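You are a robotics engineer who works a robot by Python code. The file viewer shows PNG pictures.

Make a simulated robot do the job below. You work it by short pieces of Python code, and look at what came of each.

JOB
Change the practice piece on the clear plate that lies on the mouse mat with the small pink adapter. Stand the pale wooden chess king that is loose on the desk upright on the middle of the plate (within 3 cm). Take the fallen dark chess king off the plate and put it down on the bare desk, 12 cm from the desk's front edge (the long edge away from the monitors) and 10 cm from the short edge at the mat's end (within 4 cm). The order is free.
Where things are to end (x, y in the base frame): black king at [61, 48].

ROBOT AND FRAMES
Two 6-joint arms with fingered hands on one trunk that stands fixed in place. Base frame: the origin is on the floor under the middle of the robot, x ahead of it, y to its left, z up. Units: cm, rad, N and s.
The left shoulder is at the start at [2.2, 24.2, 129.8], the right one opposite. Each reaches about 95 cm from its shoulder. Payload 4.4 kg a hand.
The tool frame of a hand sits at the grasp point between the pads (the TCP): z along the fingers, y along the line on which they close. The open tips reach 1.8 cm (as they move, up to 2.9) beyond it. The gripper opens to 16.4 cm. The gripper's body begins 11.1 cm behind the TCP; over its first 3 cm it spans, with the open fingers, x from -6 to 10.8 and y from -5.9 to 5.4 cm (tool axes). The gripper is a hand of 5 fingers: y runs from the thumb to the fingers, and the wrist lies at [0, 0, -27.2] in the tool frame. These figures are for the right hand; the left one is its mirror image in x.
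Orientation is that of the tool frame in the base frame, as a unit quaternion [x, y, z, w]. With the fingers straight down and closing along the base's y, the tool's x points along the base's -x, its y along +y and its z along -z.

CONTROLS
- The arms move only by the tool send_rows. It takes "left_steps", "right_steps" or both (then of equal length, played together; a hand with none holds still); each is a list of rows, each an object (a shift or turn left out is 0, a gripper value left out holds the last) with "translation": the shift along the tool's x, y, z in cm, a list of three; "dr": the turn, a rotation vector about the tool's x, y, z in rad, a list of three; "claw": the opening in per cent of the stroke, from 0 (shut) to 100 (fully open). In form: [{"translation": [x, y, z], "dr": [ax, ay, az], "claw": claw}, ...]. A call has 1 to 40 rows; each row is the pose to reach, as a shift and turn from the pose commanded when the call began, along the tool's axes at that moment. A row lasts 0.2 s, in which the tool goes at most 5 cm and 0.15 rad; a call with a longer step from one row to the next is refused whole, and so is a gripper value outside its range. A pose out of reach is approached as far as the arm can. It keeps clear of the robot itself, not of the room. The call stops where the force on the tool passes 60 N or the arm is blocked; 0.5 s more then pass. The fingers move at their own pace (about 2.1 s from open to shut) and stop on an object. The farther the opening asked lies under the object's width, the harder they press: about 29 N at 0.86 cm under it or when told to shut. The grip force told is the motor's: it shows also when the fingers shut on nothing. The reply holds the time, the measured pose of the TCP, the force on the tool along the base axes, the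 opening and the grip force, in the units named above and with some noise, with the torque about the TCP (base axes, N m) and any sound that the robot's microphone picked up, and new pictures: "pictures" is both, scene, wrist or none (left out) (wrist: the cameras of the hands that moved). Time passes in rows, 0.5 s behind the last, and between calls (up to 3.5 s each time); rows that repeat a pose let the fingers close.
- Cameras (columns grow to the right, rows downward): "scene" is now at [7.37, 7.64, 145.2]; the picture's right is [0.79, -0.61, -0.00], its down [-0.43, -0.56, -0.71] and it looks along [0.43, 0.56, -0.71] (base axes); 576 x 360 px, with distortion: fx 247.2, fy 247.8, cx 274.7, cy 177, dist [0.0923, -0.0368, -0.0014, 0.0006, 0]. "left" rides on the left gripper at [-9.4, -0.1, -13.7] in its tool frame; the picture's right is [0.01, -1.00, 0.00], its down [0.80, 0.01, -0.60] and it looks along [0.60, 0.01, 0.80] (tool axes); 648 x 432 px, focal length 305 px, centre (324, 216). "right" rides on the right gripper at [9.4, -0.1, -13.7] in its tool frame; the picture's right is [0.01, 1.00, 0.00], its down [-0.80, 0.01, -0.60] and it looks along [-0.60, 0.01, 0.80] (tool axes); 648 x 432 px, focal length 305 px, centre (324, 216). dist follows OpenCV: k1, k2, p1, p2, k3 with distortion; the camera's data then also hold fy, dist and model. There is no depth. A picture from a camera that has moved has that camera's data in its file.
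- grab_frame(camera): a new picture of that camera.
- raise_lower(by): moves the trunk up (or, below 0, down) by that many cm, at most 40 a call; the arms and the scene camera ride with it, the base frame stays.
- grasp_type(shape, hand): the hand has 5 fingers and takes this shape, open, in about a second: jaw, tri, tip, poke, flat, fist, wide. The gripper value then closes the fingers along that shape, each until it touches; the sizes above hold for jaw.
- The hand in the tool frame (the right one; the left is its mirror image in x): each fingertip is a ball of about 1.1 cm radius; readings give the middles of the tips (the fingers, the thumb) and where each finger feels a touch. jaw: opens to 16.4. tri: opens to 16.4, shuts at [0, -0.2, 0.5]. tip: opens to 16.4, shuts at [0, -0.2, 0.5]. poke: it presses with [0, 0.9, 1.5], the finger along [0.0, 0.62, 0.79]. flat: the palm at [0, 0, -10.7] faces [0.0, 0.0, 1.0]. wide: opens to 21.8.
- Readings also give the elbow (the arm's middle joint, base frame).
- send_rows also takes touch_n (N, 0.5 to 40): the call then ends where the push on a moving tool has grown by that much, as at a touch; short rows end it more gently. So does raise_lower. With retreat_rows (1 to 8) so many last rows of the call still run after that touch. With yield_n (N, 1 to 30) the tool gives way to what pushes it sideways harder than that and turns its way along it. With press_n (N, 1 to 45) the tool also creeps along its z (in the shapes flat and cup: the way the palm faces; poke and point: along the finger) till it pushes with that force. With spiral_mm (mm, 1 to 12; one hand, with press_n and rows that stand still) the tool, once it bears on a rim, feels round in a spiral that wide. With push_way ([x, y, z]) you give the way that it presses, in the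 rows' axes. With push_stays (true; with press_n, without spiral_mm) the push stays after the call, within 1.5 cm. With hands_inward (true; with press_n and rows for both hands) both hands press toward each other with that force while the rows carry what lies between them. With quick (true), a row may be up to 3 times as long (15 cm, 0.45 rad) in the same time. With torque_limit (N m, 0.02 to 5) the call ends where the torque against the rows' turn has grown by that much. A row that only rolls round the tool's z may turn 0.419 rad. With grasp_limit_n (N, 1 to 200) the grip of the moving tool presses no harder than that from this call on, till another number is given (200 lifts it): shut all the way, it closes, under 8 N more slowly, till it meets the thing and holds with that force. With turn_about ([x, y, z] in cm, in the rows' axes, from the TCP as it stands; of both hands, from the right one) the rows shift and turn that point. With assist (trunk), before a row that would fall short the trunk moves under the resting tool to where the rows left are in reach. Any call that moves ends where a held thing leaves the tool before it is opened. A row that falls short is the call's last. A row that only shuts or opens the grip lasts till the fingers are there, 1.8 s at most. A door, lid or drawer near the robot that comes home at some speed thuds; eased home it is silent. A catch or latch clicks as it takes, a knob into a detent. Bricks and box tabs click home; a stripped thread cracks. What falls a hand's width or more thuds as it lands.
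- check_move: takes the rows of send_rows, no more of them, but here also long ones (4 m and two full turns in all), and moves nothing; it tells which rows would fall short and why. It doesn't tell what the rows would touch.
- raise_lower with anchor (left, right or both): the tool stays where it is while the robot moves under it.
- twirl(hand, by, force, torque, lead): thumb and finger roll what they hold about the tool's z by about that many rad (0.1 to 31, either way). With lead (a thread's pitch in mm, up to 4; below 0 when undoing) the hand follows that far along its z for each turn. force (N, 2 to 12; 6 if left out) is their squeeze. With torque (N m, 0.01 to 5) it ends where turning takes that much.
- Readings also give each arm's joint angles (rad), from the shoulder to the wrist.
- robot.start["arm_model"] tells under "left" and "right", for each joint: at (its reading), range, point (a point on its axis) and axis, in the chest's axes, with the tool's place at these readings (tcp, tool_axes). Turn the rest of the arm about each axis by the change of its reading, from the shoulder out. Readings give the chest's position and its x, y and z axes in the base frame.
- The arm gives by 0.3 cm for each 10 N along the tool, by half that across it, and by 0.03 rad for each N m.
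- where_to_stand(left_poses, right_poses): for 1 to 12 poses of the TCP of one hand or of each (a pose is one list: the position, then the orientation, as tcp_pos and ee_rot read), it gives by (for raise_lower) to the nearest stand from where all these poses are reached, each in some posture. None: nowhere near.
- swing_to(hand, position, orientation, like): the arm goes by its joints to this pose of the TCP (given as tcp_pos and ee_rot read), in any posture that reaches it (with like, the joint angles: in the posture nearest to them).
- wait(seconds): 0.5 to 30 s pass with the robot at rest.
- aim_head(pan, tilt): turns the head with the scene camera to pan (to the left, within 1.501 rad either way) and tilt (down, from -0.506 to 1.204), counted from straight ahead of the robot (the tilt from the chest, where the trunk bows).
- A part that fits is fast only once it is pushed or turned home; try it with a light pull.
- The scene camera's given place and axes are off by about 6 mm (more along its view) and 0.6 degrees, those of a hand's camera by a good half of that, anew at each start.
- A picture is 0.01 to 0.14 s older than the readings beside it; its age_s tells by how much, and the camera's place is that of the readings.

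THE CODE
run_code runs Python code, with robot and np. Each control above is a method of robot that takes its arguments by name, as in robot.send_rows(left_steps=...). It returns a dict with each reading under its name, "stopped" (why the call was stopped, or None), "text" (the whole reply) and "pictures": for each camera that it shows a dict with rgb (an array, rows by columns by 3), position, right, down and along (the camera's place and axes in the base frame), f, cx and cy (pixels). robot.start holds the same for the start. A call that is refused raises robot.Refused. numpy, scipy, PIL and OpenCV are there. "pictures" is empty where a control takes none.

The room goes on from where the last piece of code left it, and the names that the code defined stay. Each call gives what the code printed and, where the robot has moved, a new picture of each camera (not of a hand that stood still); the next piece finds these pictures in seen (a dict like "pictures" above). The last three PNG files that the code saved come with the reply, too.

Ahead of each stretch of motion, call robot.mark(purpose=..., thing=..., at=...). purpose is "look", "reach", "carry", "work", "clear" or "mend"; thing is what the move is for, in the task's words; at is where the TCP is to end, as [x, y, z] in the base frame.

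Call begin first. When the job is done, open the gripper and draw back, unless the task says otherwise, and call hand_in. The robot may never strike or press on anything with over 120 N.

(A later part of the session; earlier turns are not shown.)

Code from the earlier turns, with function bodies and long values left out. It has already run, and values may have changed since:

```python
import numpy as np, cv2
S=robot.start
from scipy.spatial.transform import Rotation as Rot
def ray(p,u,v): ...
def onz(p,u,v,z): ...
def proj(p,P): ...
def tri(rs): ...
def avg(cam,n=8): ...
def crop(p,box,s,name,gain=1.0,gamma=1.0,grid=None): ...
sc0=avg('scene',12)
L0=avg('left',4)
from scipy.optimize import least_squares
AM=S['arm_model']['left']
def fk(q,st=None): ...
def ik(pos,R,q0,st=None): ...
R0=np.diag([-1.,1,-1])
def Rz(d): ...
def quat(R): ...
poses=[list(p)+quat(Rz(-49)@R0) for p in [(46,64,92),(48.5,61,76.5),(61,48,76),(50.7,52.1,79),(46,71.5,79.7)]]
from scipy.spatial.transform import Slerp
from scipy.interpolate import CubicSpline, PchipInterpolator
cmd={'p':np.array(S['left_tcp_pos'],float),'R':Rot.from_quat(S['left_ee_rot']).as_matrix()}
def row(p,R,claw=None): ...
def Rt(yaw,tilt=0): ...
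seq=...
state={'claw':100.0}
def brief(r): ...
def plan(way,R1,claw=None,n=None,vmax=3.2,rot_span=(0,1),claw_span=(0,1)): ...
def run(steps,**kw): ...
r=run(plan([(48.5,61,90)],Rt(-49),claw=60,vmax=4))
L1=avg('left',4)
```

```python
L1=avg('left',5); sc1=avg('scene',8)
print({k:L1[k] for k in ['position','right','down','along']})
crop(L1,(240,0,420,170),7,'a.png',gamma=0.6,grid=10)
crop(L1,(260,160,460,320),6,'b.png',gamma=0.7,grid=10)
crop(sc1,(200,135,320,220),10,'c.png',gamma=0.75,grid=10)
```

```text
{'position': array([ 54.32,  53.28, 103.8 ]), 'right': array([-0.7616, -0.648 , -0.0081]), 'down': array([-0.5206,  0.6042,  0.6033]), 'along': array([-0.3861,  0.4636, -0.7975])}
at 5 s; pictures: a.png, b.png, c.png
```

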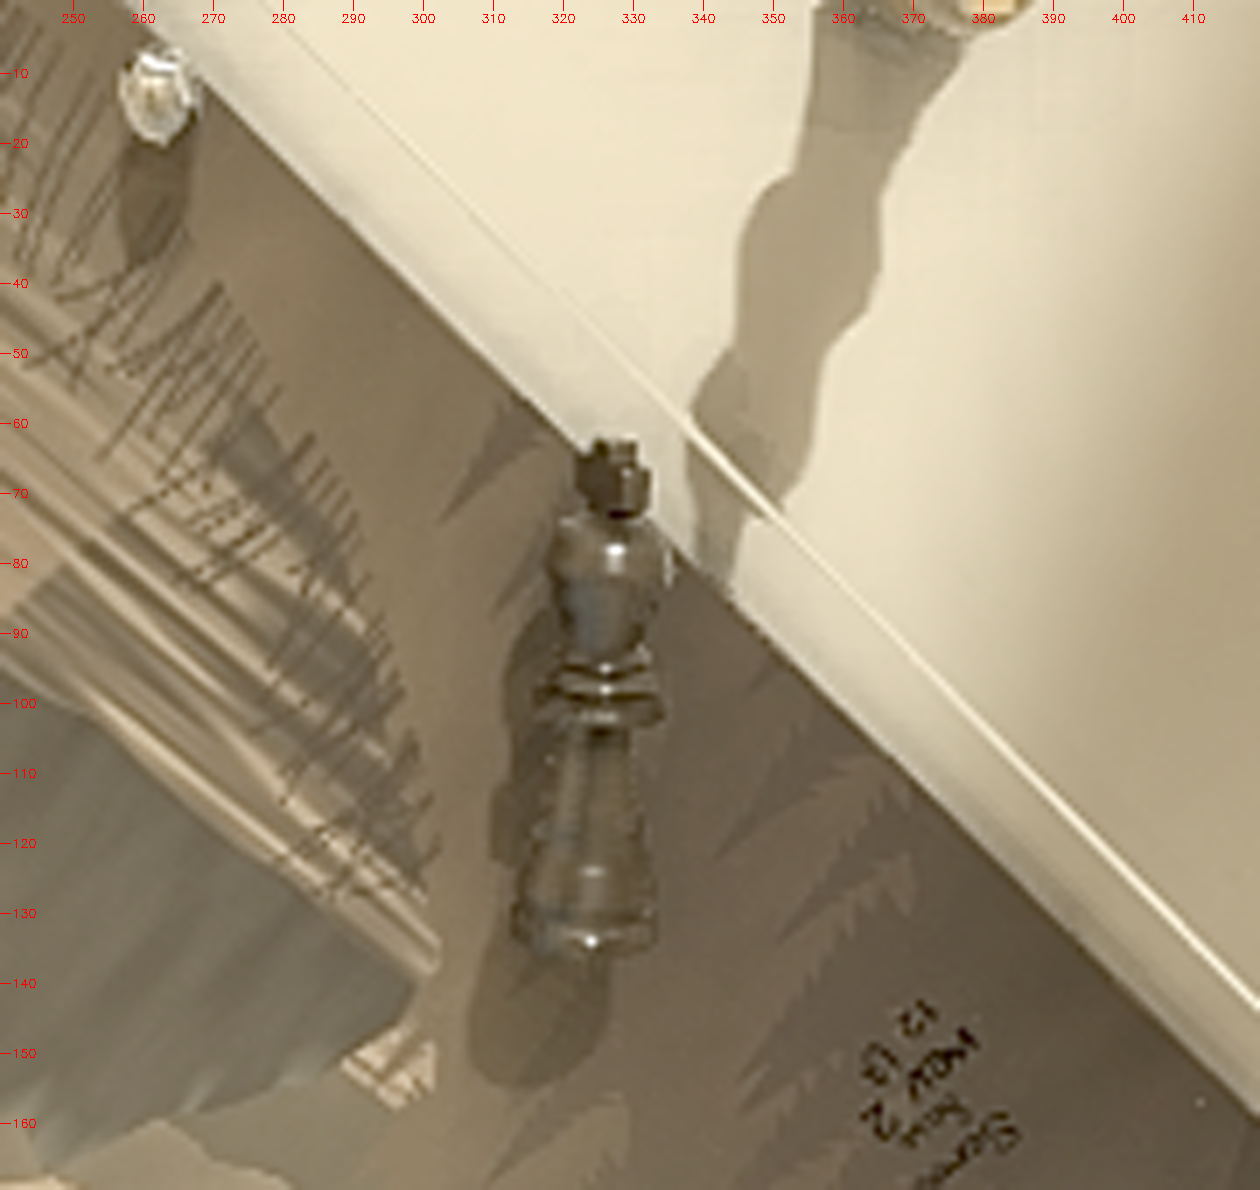

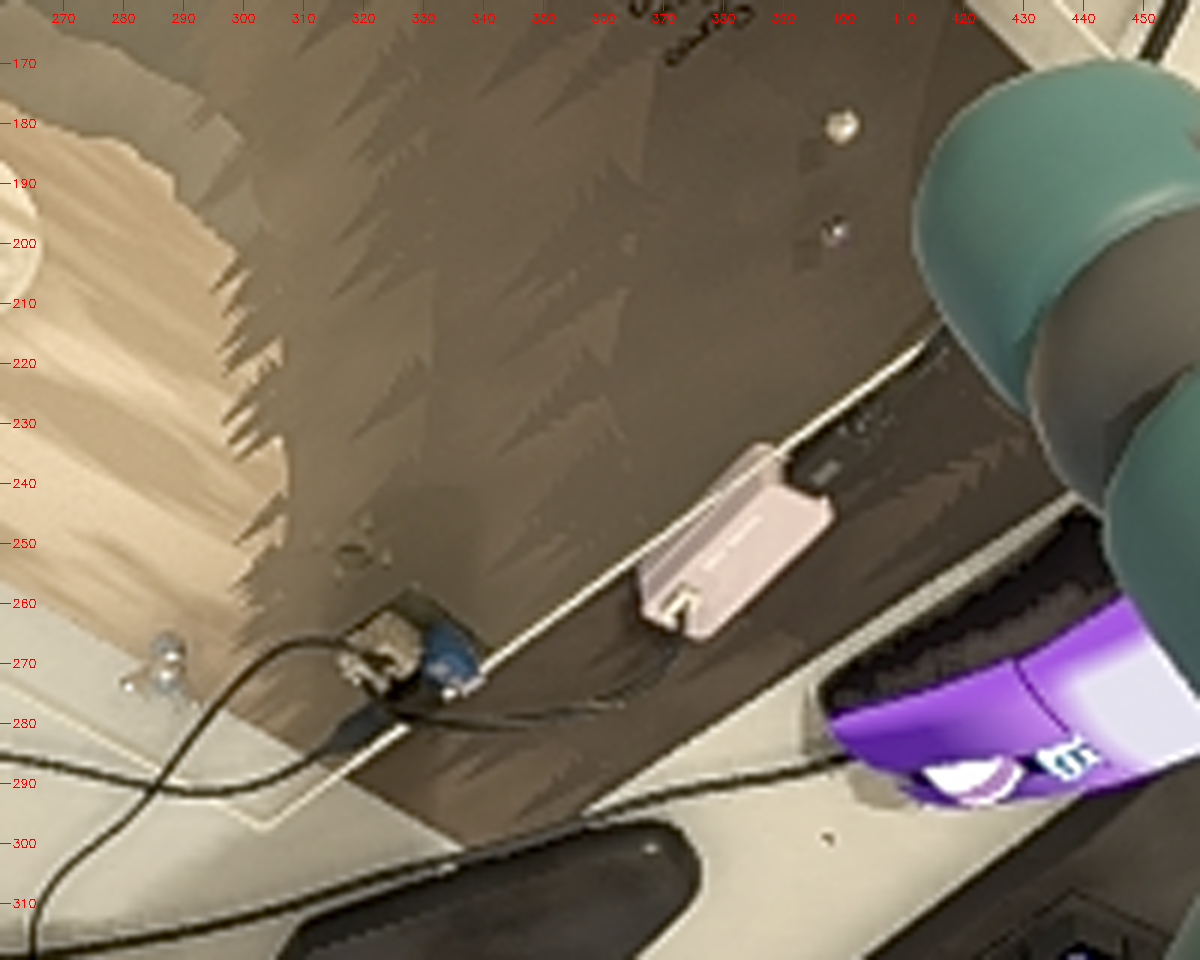

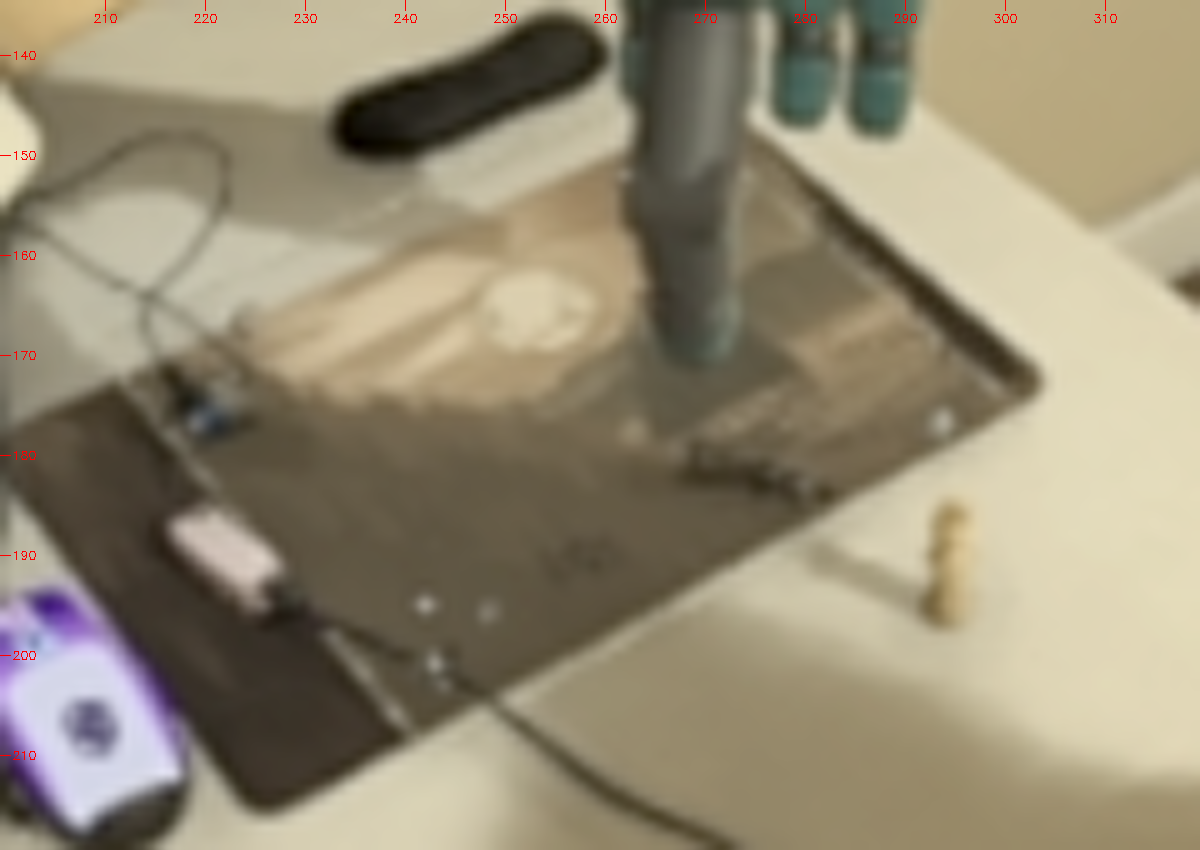

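```python
views={'sc0':(sc0,'s'),'sc1':(sc1,'s'),'L0':(L0,'l'),'L1':(L1,'l')}
obs={
'speck':{'sc0':(190.7,194.8),'L0':(399,95.2),'L1':(397.3,299.2)},
'logo':{'sc0':(208.9,207.2),'sc1':(208.4,207.2),'L0':(504,85.3)},
'kb':{'sc0':(197.7,217.5),'L0':(477,111.5)},
'matc':{'sc0':(225.5,215.6),'L0':(535,48.5)},
'studA':{'sc1':(242,195),'sc0':(242.9,195),'L1':(398.8,198)},
'studB':{'sc1':(248.2,195.5),'L1':(399.8,180.5)},
'screwRF':{'sc1':(293.7,176.7),'L1':(262,12)},
'screwFL':{'sc0':(224,166),'L1':(287.5,269)},
'bktop':{'sc1':(283,184),'L1':(327.5,62.5)},
'bkbase':{'sc1':(268,181.3),'L1':(322.8,134)},
'text':{'sc1':(257,190),'L1':(373,156)},
'pinkc':{'L0':(446.5,19),'L1':(376,265.5)},
'pinkc2':{'L0':(486,12),'L1':(398,245.5)},
}
def adj(p,x):
    q=dict(p);B=np.array([p['right'],p['down'],p['along']]).T
    q['position']=p['position']+B@x[:3]; B2=B@Rot.from_rotvec(x[3:]).as_matrix()
    q['right'],q['down'],q['along']=B2.T
    return q
def BA(verbose=True):
    names=list(obs)
    P0=np.array([tri([ray(views[v][0],*uv) for v,uv in obs[n].items()])[0] for n in names])
    sg={'s':np.array([.4,.4,.6,.007,.007,.007]),'l':np.array([.25,.25,.35,.004,.004,.004])}
    def un(x): return {'s':x[:6],'l':x[6:12]},x[12:].reshape(-1,3)
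    def f(x):
        c,P=un(x);V={k:adj(p,c[t]) for k,(p,t) in views.items()};res=[c['s']/sg['s'],c['l']/sg['l']]
        for n,Pi in zip(names,P):
            for v,uv in obs[n].items(): res.append((proj(V[v],Pi)[0]-uv)/(0.6 if views[v][1]=='s' else 0.9))
        return np.concatenate(res)
    r=least_squares(f,np.r_[np.zeros(12),P0.ravel()],loss='soft_l1')
    c,P=un(r.x);V={k:adj(p,c[t]) for k,(p,t) in views.items()}
    cov=np.linalg.inv(r.jac.T@r.jac);sd=np.sqrt(np.diag(cov))[12:].reshape(-1,3)
    if verbose:
        print({k:v.round(4) for k,v in c.items()})
        for n,Pi,s in zip(names,P,sd): print(n,Pi.round(2),s.round(2),{v:(proj(V[v],Pi)[0]-uv).round(1).tolist() for v,uv in obs[n].items()})
    return c,V,dict(zip(names,P))
CAL,V,PT=BA()
```

```text
{'s': array([ 0.2021, -0.0479,  0.1044, -0.0003,  0.006 , -0.0005]), 'l': array([-0.092 ,  0.1837,  0.2884, -0.0024, -0.0026,  0.0013])}
speck [20.51 76.22 73.55] [0.21 0.3  0.53] {'sc0': [-0.5, -0.2], 'L0': [0.3, 0.1], 'L1': [-0.3, -0.3]}
logo [22.53 63.63 77.04] [0.19 0.26 0.51] {'sc0': [0.0, -0.1], 'sc1': [0.1, 0.0], 'L0': [-0.0, 0.1]}
kb [18.11 64.55 73.81] [0.2  0.27 0.56] {'sc0': [-0.0, 0.0], 'L0': [0.0, -0.0]}
matc [26.21 59.32 73.8 ] [0.2  0.27 0.55] {'sc0': [0.4, -0.1], 'L0': [-0.1, 0.2]}
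studA [35.51 62.98 74.91] [0.25 0.26 0.53] {'sc1': [0.1, -0.1], 'sc0': [-0.4, -0.1], 'L1': [0.0, -0.2]}
studB [37.15 61.4  74.9 ] [0.26 0.25 0.55] {'sc1': [-0.1, -0.1], 'L1': [0.0, -0.1]}
screwRF [56.93 58.2  75.27] [0.34 0.28 0.75] {'sc1': [0.2, 0.0], 'L1': [0.0, 0.1]}
screwFL [37.96 81.01 74.6 ] [0.33 0.51 0.64] {'sc0': [0.3, 0.8], 'L1': [-0.2, 0.4]}
bktop [50.77 57.57 75.55] [0.28 0.25 0.65] {'sc1': [-0.1, -0.0], 'L1': [0.0, -0.0]}
bkbase [47.03 62.62 75.42] [0.28 0.32 0.67] {'sc1': [-0.6, -0.3], 'L1': [0.0, -0.3]}
text [41.43 61.28 74.94] [0.3  0.28 0.63] {'sc1': [0.7, 0.4], 'L1': [-0.1, 0.3]}
pinkc [29.78 72.11 75.18] [0.21 0.27 0.5 ] {'L0': [0.0, 0.0], 'L1': [-0.1, -0.0]}
pinkc2 [30.44 67.67 75.39] [0.2  0.25 0.5 ] {'L0': [-0.1, -0.1], 'L1': [0.1, 0.0]}
at 5 s; pictures: none, as the robot has not moved
```

```python
b=onz(V['L1'],322.8,134,75.75); t=onz(V['L1'],327.5,62.5,75.45)
ax=(t-b)/np.linalg.norm(t-b); print(b,t,np.linalg.norm(t-b))
for n,uv in {'base bulge':(323.3,125),'stem':(324.5,110),'collar':(325,100),'neck':(325.7,92),'head':(326.4,79),'cross':(327,69)}.items():
    print(n,((onz(V['L1'],*uv,75.6)-b)@ax).round(2))
yaw_b=np.degrees(np.arctan2(ax[1],ax[0])); print(yaw_b)
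g=b+ax*2.7; print(g)
robot.mark(purpose='reach',thing='fallen dark chess king',at=[float(g[0]),float(g[1]),76.7])
r=run(plan([(g[0],g[1],81)],Rt(yaw_b,-5),claw=28,vmax=2.6))
brief(r)
L2=avg('left',3);L2=avg('left',5); sc2=avg('scene',6)
crop(L2,(0,0,648,432),2,'a.png',gamma=0.8,grid=40)
```

```text
[47.09897551 62.53216641 75.75      ] [50.760347   57.57977728 75.45      ] 6.166181905636567
base bulge 0.83
stem 2.24
collar 3.13
neck 3.82
head 4.89
cross 5.69
-53.523958008695736
[48.70218852 60.36365259 75.61863832]
t 7.0
stopped None
left_tcp_pos [48.56, 60.13, 81.17]
left_ee_rot [0.449, 0.892, 0.041, 0.02]
left_force [-0.3, 1.2, 0.3]
left_ft_torque [0.04, -0.02, 0.01]
left_grip_width 5.2
left_gripper_force 15.0
left_fingertips [[-4.28, 3.72, 0.62], [-1.37, 3.69, 0.6], [1.44, 3.72, 0.53], [4.37, 3.72, 0.59], [0.0, -4.21, 0.32]]
left_joint angles [0.283, 0.878, 0.0, 1.258, -2.339, 1.541, -2.66]
left_elbow [13.73, 50.67, 109.13]
chest position [1.09, 0.67, 129.72]
at 7 s; pictures: scene, left, a.png
```

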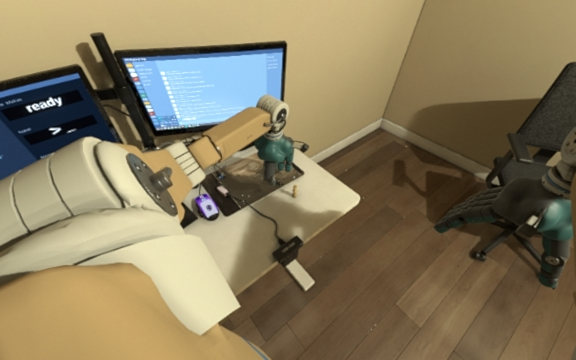

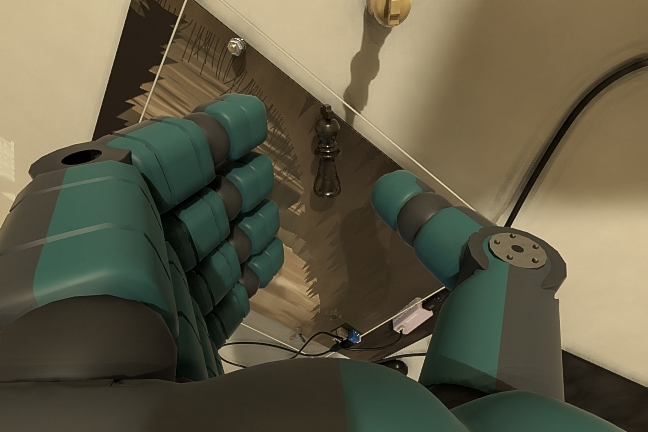

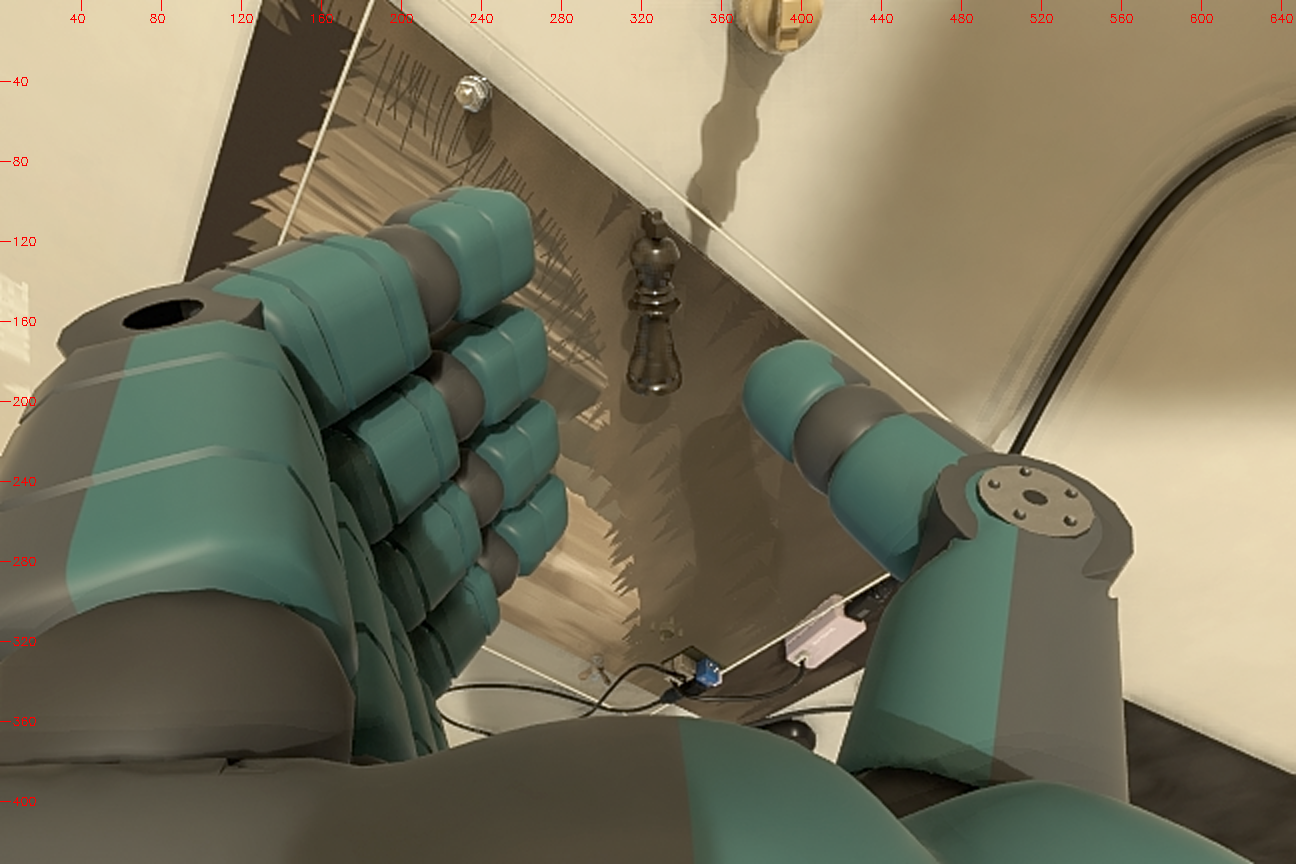

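```python
L2=avg('left',5)
print({k:L2[k] for k in ['position','right','down','along']})
crop(L2,(220,0,420,210),6,'a.png',gamma=0.6,grid=10)
crop(L2,(260,270,460,370),6,'b.png',gamma=0.7,grid=10)
g0=robot.grab_frame(camera='left'); print(g0['text'])
```

```text
{'position': array([53.13, 51.63, 94.74]), 'right': array([-0.807 , -0.5838, -0.089 ]), 'down': array([-0.5116,  0.6159,  0.5991]), 'along': array([-0.295 ,  0.529 , -0.7957])}
taken
at 7 s; pictures: a.png, b.png
```

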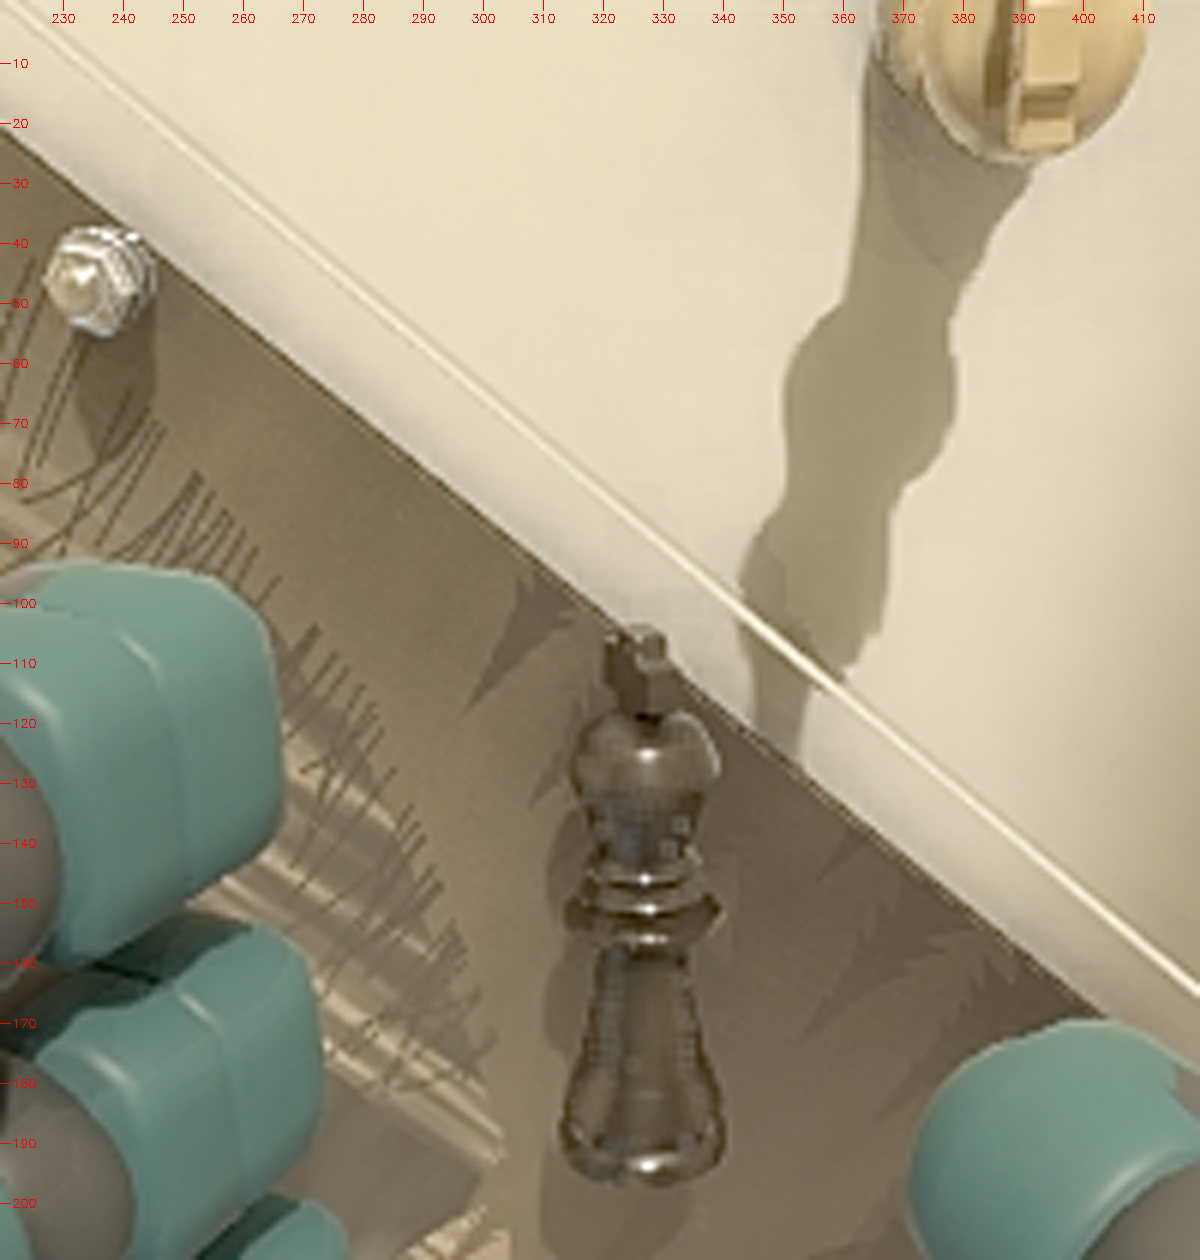

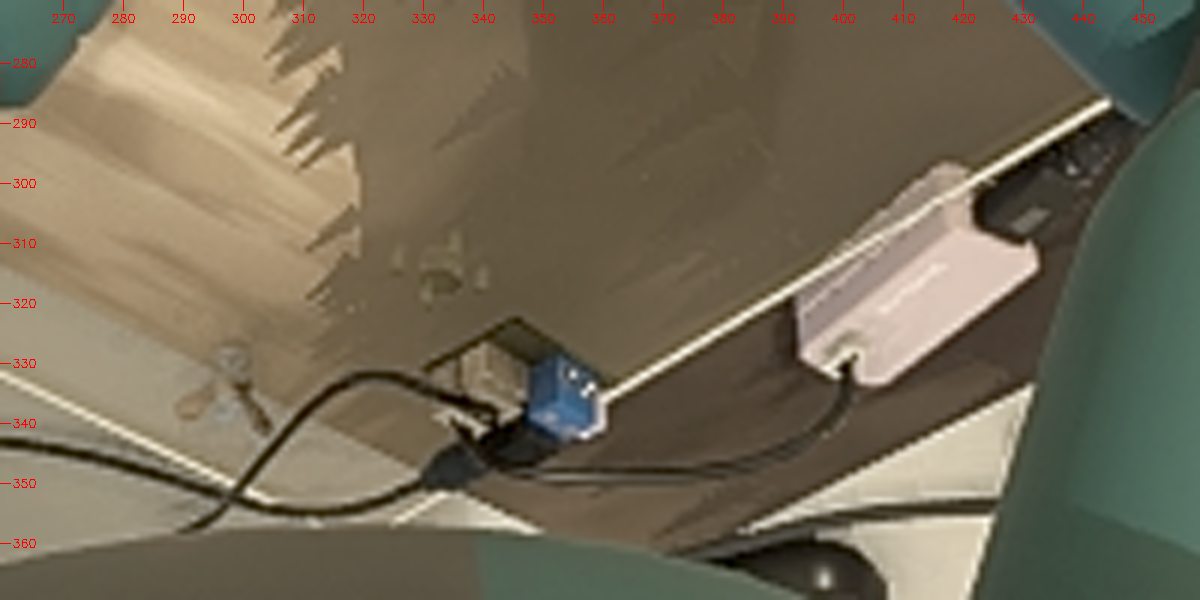

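```python
views['L2']=(L2,'l')
obs['screwRF']={'sc1':(293.7,176.7),'L1':(261.3,12.8),'L2':(232.3,46.3)}
obs['tree1']={'L1':(302.3,74.3),'L2':(297.3,118.3)}
obs['tree2']={'L1':(310,87),'L2':(307.5,134)}
obs['tree3']={'L1':(341.5,122.5),'L2':(353,172.5)}
obs['pinkc']['L2']=(404.5,333.5);obs['pinkc2']['L2']=(432.5,313.5)
obs['bktop']['L2']=(326,103.5)
obs['collar']={'L1':(325.1,100.3),'L2':(326.5,151)}
obs['hole']={'L1':(318,252),'L2':(332.7,316.5)}
CAL,V,PT=BA()
def ridge(p,a,b,w=4,n=40):
    g=p['rgb'].astype(float).mean(2);a=np.array(a,float);b=np.array(b,float);d=(b-a)/np.linalg.norm(b-a);nn=np.array([-d[1],d[0]]);out=[]
    from scipy.ndimage import map_coordinates
    ts=np.linspace(-w,w,81)
    for s in np.linspace(0,1,n):
        c=a+(b-a)*s;Q=c+ts[:,None]*nn;v=map_coordinates(g,[Q[:,1],Q[:,0]],order=3);out.append(Q[np.argmax(v)])
    return np.array(out)
def line3(v,a,b,z):
    Q=ridge(views[v][0],a,b);P=np.array([onz(V[v],*q,z) for q in Q]);return P
for z in (74.2,74.6,75.0,75.4):
    f1=line3('L1',(340,62),(418,141),z);f2=line3('L2',(345,102),(418,164),z)
    l1=line3('L1',(342,269.7),(412,217.5),z);l2=line3('L2',(362,335),(443,287),z)
    r1=line3('L1',(212,3),(162,95),z);r2=line3('L2',(184,3),(142,115),z)
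    F=[np.polyfit(P[:,0]-46,P[:,1],1).round(3) for P in (f1,f2)]
    Lf=[np.polyfit(P[:,1]-70,P[:,0],1).round(3) for P in (l1,l2,r1,r2)]
    print(z,F,Lf,onz(V['L1'],303,297.3,z).round(2))
```

```text
{'s': array([ 0.1986, -0.1019, -0.0883,  0.0015,  0.0064, -0.0021]), 'l': array([ 0.1274,  0.3755,  0.0628, -0.0004, -0.0074,  0.0005])}
speck [20.55 76.21 73.74] [0.2  0.29 0.57] {'sc0': [-0.5, -0.1], 'L0': [0.4, 0.1], 'L1': [-0.4, -0.3]}
logo [22.56 63.63 77.25] [0.18 0.25 0.56] {'sc0': [-0.0, -0.0], 'sc1': [0.1, 0.0], 'L0': [-0.0, 0.0]}
kb [18.14 64.57 73.99] [0.19 0.27 0.62] {'sc0': [-0.1, 0.0], 'L0': [0.0, -0.1]}
matc [26.23 59.33 74.01] [0.19 0.26 0.6 ] {'sc0': [0.3, -0.1], 'L0': [-0.1, 0.2]}
studA [35.54 62.91 75.22] [0.24 0.24 0.55] {'sc1': [0.2, -0.0], 'sc0': [-0.3, -0.1], 'L1': [0.0, -0.1]}
studB [37.17 61.32 75.23] [0.26 0.24 0.57] {'sc1': [-0.0, -0.0], 'L1': [0.0, -0.0]}
screwRF [56.91 58.14 75.85] [0.31 0.26 0.59] {'sc1': [0.2, -0.3], 'L1': [-0.4, -0.2], 'L2': [0.4, 0.1]}
screwFL [37.97 80.96 74.85] [0.32 0.51 0.68] {'sc0': [0.3, 0.9], 'L1': [-0.2, 0.4]}
bktop [50.8  57.48 75.92] [0.26 0.24 0.59] {'sc1': [0.0, -0.0], 'L1': [-0.6, -0.4], 'L2': [0.4, 0.3]}
bkbase [47.03 62.5  75.81] [0.28 0.29 0.65] {'sc1': [-0.5, -0.3], 'L1': [0.0, -0.2]}
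text [41.45 61.19 75.29] [0.3  0.26 0.64] {'sc1': [0.8, 0.4], 'L1': [-0.1, 0.4]}
pinkc [29.82 72.1  75.5 ] [0.19 0.26 0.5 ] {'L0': [0.1, 0.0], 'L1': [-0.4, 0.5], 'L2': [0.2, -0.4]}
pinkc2 [30.46 67.65 75.64] [0.18 0.24 0.51] {'L0': [0.0, -0.0], 'L1': [-0.1, 0.2], 'L2': [0.1, -0.2]}
tree1 [51.68 59.83 74.67] [0.28 0.29 0.71] {'L1': [0.0, 0.0], 'L2': [-0.0, -0.0]}
tree2 [50.57 60.1  75.19] [0.28 0.29 0.69] {'L1': [-0.1, -0.1], 'L2': [0.1, 0.1]}
tree3 [45.96 60.95 74.12] [0.33 0.3  0.73] {'L1': [-0.1, -0.0], 'L2': [0.1, 0.0]}
collar [48.99 59.9  76.13] [0.29 0.29 0.69] {'L1': [-0.4, -0.3], 'L2': [0.3, 0.2]}
hole [37.19 75.22 75.39] [0.46 0.5  0.6 ] {'L1': [-0.0, -0.0], 'L2': [0.0, 0.0]}
74.2 [array([-3.0000e-02,  5.7117e+01]), array([-2.90e-02,  5.73e+01])] [array([3.0000e-02, 3.1584e+01]), array([3.1000e-02, 3.1309e+01]), array([3.2000e-02, 6.0724e+01]), array([3.2000e-02, 6.0938e+01])] [32.14 85.02 74.2 ]
74.6 [array([-3.0000e-02,  5.7071e+01]), array([-2.9000e-02,  5.7198e+01])] [array([3.0000e-02, 3.1892e+01]), array([3.1000e-02, 3.1736e+01]), array([3.2000e-02, 6.0641e+01]), array([3.2000e-02, 6.0793e+01])] [32.44 84.6  74.6 ]
75.0 [array([-3.0000e-02,  5.7025e+01]), array([-2.9000e-02,  5.7096e+01])] [array([3.00e-02, 3.22e+01]), array([3.1000e-02, 3.2162e+01]), array([3.2000e-02, 6.0558e+01]), array([3.2000e-02, 6.0647e+01])] [32.73 84.17 75.  ]
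75.4 [array([-3.0000e-02,  5.6979e+01]), array([-2.9000e-02,  5.6993e+01])] [array([3.0000e-02, 3.2508e+01]), array([3.1000e-02, 3.2589e+01]), array([3.2000e-02, 6.0474e+01]), array([3.2000e-02, 6.0502e+01])] [33.03 83.75 75.4 ]
at 7 s; pictures: none, as the robot has not moved
```

```python
def sync(r=None):
    r=r or state['r']
    Rm=Rot.from_quat(r['left_ee_rot']).as_matrix()
    print('sync',(np.array(r['left_tcp_pos'])-cmd['p']).round(2),Rot.from_matrix(Rm@cmd['R'].T).as_rotvec().round(4))
    cmd['p']=np.array(r['left_tcp_pos'],float);cmd['R']=Rm
sync()
b=onz(V['L2'],326.7,190,76.15); t=onz(V['L2'],326.5,104,75.9); ax=(t-b)/np.linalg.norm(t-b)
col=onz(V['L2'],326.5,151,76.05); print(b,t,col)
yaw_b=np.degrees(np.arctan2(ax[1],ax[0])); print(yaw_b)
Rg=Rt(yaw_b,-5)
g=col-ax*0.72+Rg[:,1]*0.3; print(g)
steps=plan([(g[0],g[1],77.6)],Rg,claw=24,n=7)
steps+=[(np.array([g[0],g[1],z]),Rg,24) for z in np.arange(77.48,76.1,-0.12)]
robot.mark(purpose='reach',thing='fallen dark chess king',at=[float(g[0]),float(g[1]),76.8])
r=run(steps,touch_n=2.5,pictures='both')
brief(r)
L3=r['pictures']['left']
crop(L3,(200,80,460,300),5,'a.png',gamma=0.6,grid=10)
```

```text
sync [-0.14 -0.23  0.17] [ 0.0033 -0.0026  0.0015]
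[47.21467989 62.36302048 76.15      ] [50.7869273  57.48898191 75.9       ] [48.99527755 59.94228956 76.05      ]
-53.76181753722184
[48.81106733 60.6991893  76.10590806]
t 10.0
stopped stopped in row 11 (left hand): the force on the tool changed by as much as was asked; the commanded pose now lies on the row's line, as far along as the tool got
left_tcp_pos [48.69, 60.72, 77.4]
left_ee_rot [0.453, 0.891, 0.038, 0.018]
left_force [0.6, 1.4, 1.5]
left_ft_torque [-0.03, 0.04, 0.0]
left_grip_width 4.03
left_gripper_force 0.1
left_fingertips [[-4.33, 3.08, 0.58], [-1.46, 3.16, 0.59], [1.38, 3.03, 0.53], [4.25, 3.11, 0.65], [-0.01, -3.44, 0.22]]
left_joint angles [0.307, 0.822, 0.0, 1.133, -2.386, 1.464, -2.737]
left_elbow [14.86, 49.54, 108.18]
chest position [1.08, 0.65, 129.72]
>> left_touch: [-, -, -, -, [-0.07, -3.7, 1.94]]
at 10 s; pictures: scene, left, a.png
```

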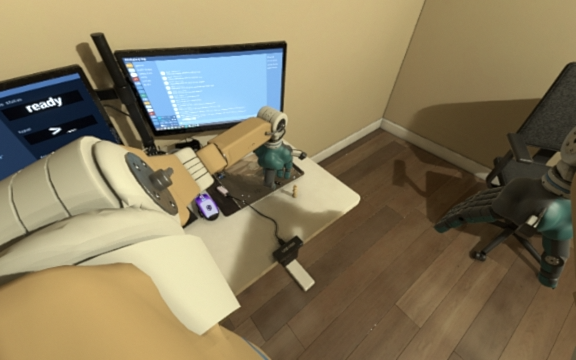

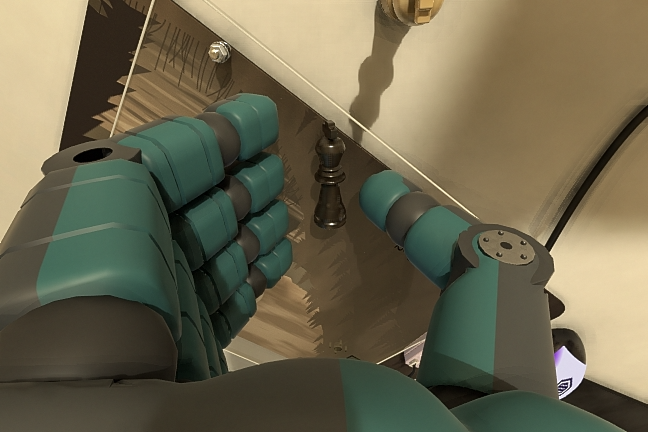

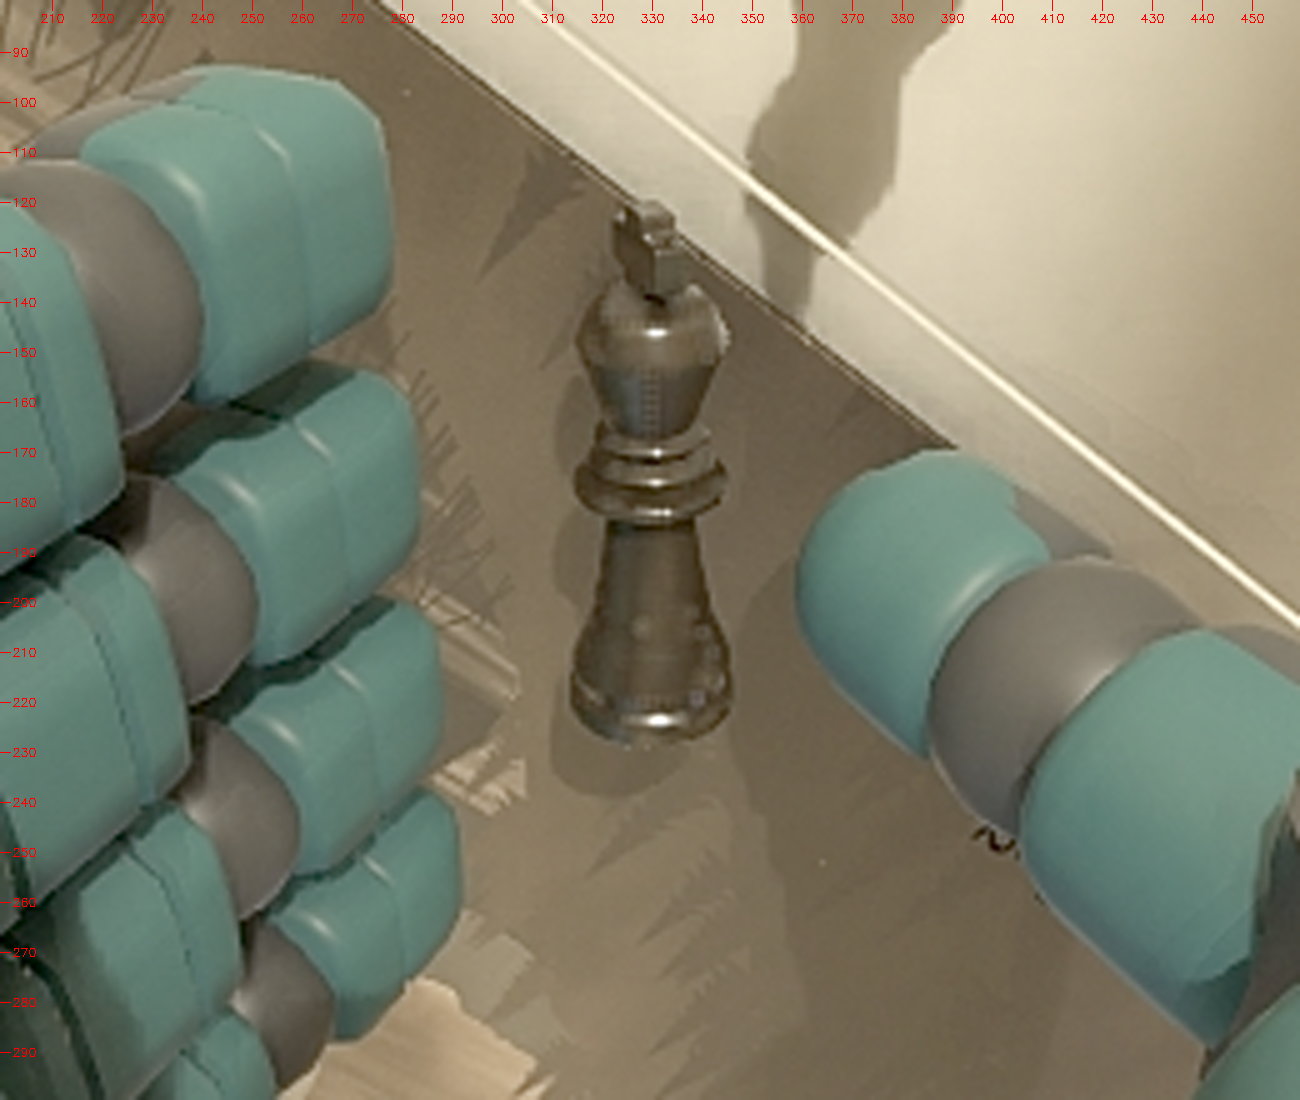

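```python
Rg0=Rt(yaw_b,0)
p1=cmd['p']-Rg0[:,1]*0.15; p1[2]=77.15
robot.mark(purpose='reach',thing='fallen dark chess king',at=[float(x) for x in p1])
steps=plan([p1],Rg0,claw=15,n=3)+[(p1,Rg0,0)]*2
r=run(steps,grasp_limit_n=6,pictures='both')
brief(r)
L4=avg('left',3)
crop(L4,(200,80,460,300),5,'a.png',gamma=0.6,grid=10)
```

```text
t 12.6
stopped None
left_tcp_pos [48.71, 60.67, 77.28]
left_ee_rot [0.454, 0.891, 0.002, 0.006]
left_force [1.4, 0.4, 0.7]
left_ft_torque [0.0, -0.04, -0.01]
left_grip_width 0.78
left_gripper_force 0.0
left_fingertips [[-4.24, 1.49, 0.55], [-1.36, 1.44, 0.56], [1.42, 1.39, 0.57], [4.36, 1.35, 0.67], [-0.04, -2.0, 0.4]]
left_joint angles [0.38, 0.815, 0.0, 1.009, -2.368, 1.511, -2.803]
left_elbow [17.04, 49.21, 108.78]
chest position [1.11, 0.65, 129.72]
>> left_touch: [-, [-1.39, 0.47, 1.09], [1.47, 0.44, 0.87], -, [0.24, -0.83, 0.9]]
at 13 s; pictures: scene, left, a.png
```

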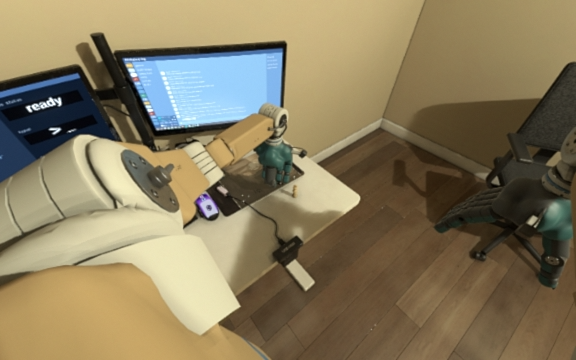

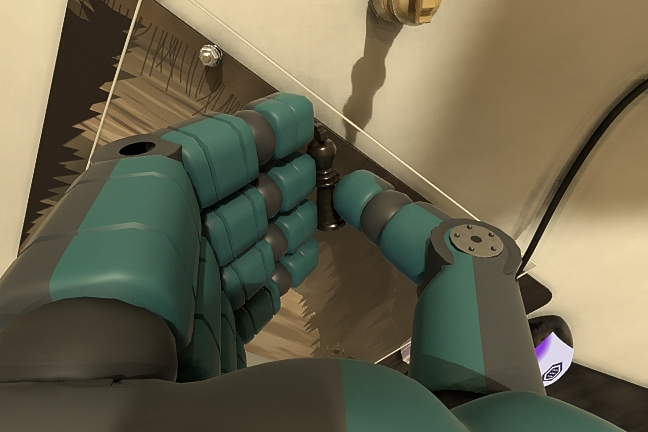

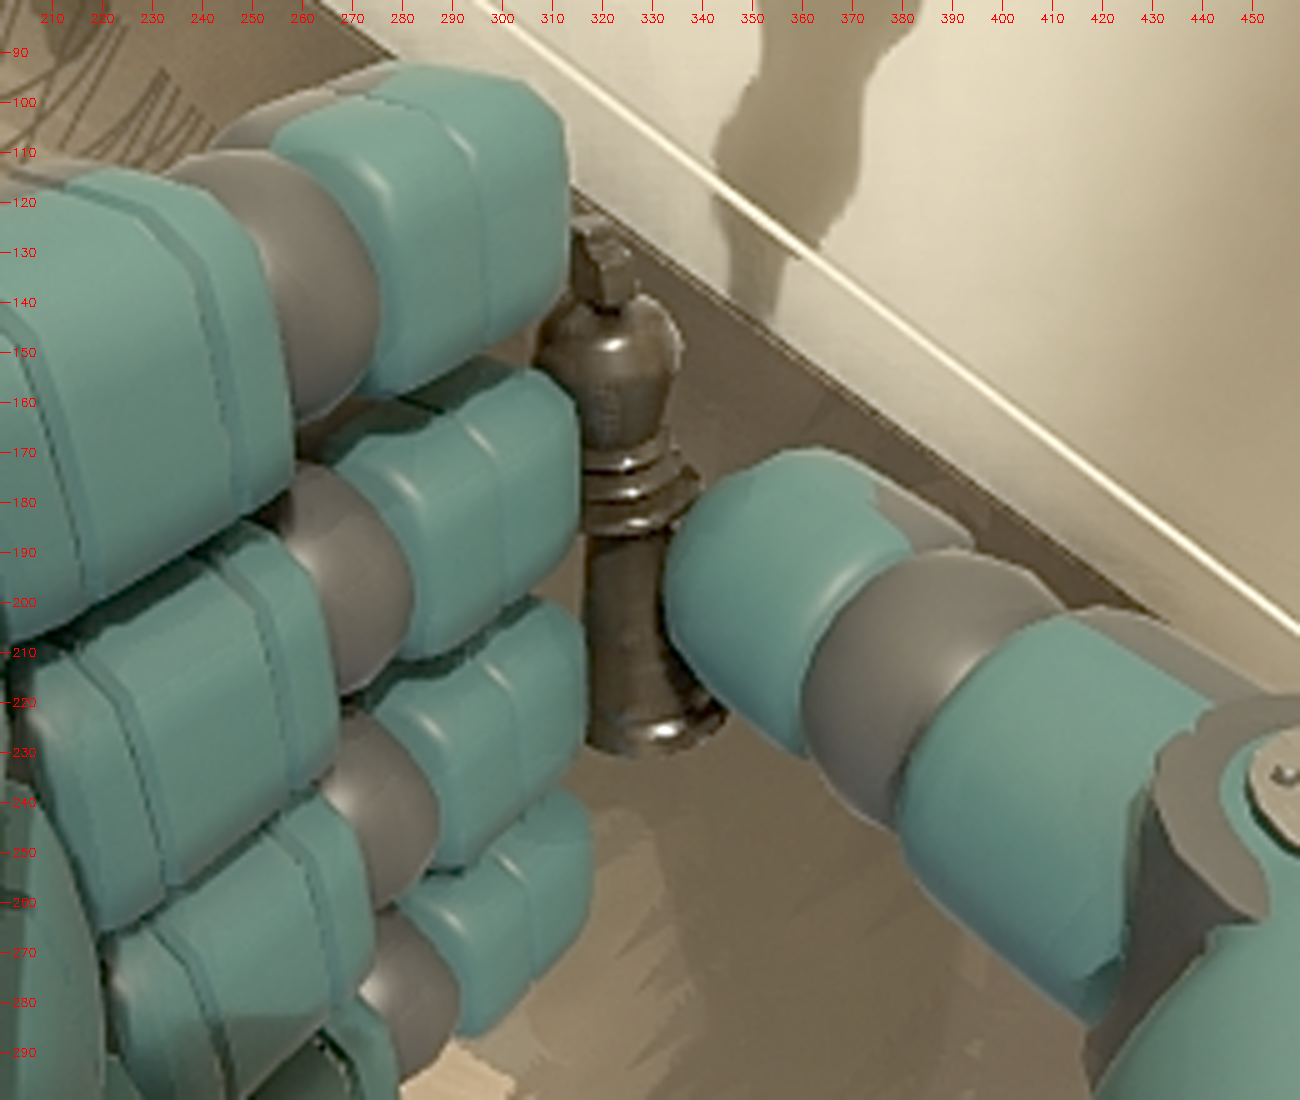

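```python
r=robot.wait(seconds=0.5); brief(r)
```

```text
t 13.1
stopped None
left_tcp_pos [48.7, 60.67, 77.28]
left_ee_rot [0.454, 0.891, 0.002, 0.006]
left_force [0.2, 0.6, 1.2]
left_ft_torque [-0.01, -0.02, 0.03]
left_grip_width 0.78
left_gripper_force 4.6
left_fingertips [[-4.24, 1.49, 0.55], [-1.36, 1.44, 0.56], [1.42, 1.39, 0.57], [4.36, 1.35, 0.67], [-0.04, -2.0, 0.4]]
left_joint angles [0.38, 0.815, 0.0, 1.009, -2.368, 1.511, -2.803]
left_elbow [17.04, 49.21, 108.78]
chest position [1.11, 0.65, 129.72]
>> left_touch: [-, [-1.45, 0.48, 0.98], [1.53, 0.42, 0.94], -, [0.31, -0.93, 0.9]]
at 13 s; pictures: scene
```

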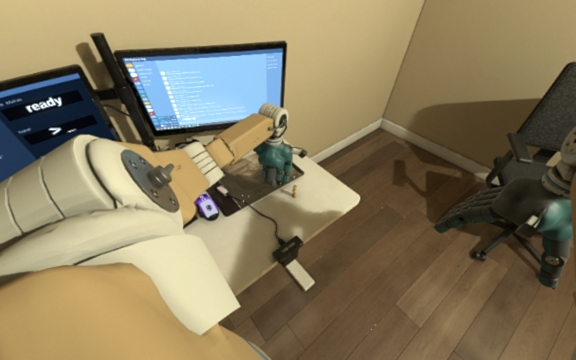

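```python
sync()
p0=cmd['p'].copy()
robot.mark(purpose='carry',thing='fallen dark chess king',at=[61.3,48.1,76.1])
way=[p0+[0,0,2.5],(50.2,59.8,83.0),(55.5,55,84.5),(60.2,49.6,82.3),(61.3,48.1,79.3),(61.3,48.1,77.4)]
r=run(plan(way,Rt(-45),vmax=2.6,rot_span=(0.15,0.85)))
brief(r)
L5=avg('left',2);L5=avg('left',4); sc5=avg('scene',6)
crop(L5,(0,0,648,432),2,'a.png',gamma=0.8,grid=40)
crop(sc5,(260,130,380,240),9,'b.png',gamma=0.8,grid=10)
```

```text
sync [0.14 0.04 0.13] [-0.0019 -0.0125 -0.0042]
t 14.3
stopped stopped in row 4 (left hand): the held thing left the tool; the commanded pose is now the measured one
left_tcp_pos [48.62, 60.56, 78.44]
left_ee_rot [0.453, 0.891, 0.001, 0.005]
left_force [1.1, -1.0, -0.3]
left_ft_torque [-0.03, 0.02, -0.01]
left_grip_width 0.0
left_gripper_force 2.9
left_fingertips [[-4.24, 0.89, 0.75], [-1.37, 0.88, 0.71], [1.42, 0.89, 0.68], [4.37, 0.87, 0.71], [-0.05, -1.42, 0.42]]
left_joint angles [0.374, 0.833, 0.0, 1.047, -2.353, 1.538, -2.784]
left_elbow [16.99, 49.56, 108.78]
chest position [1.14, 0.68, 129.72]
at 14 s; pictures: scene, left, a.png, b.png
```

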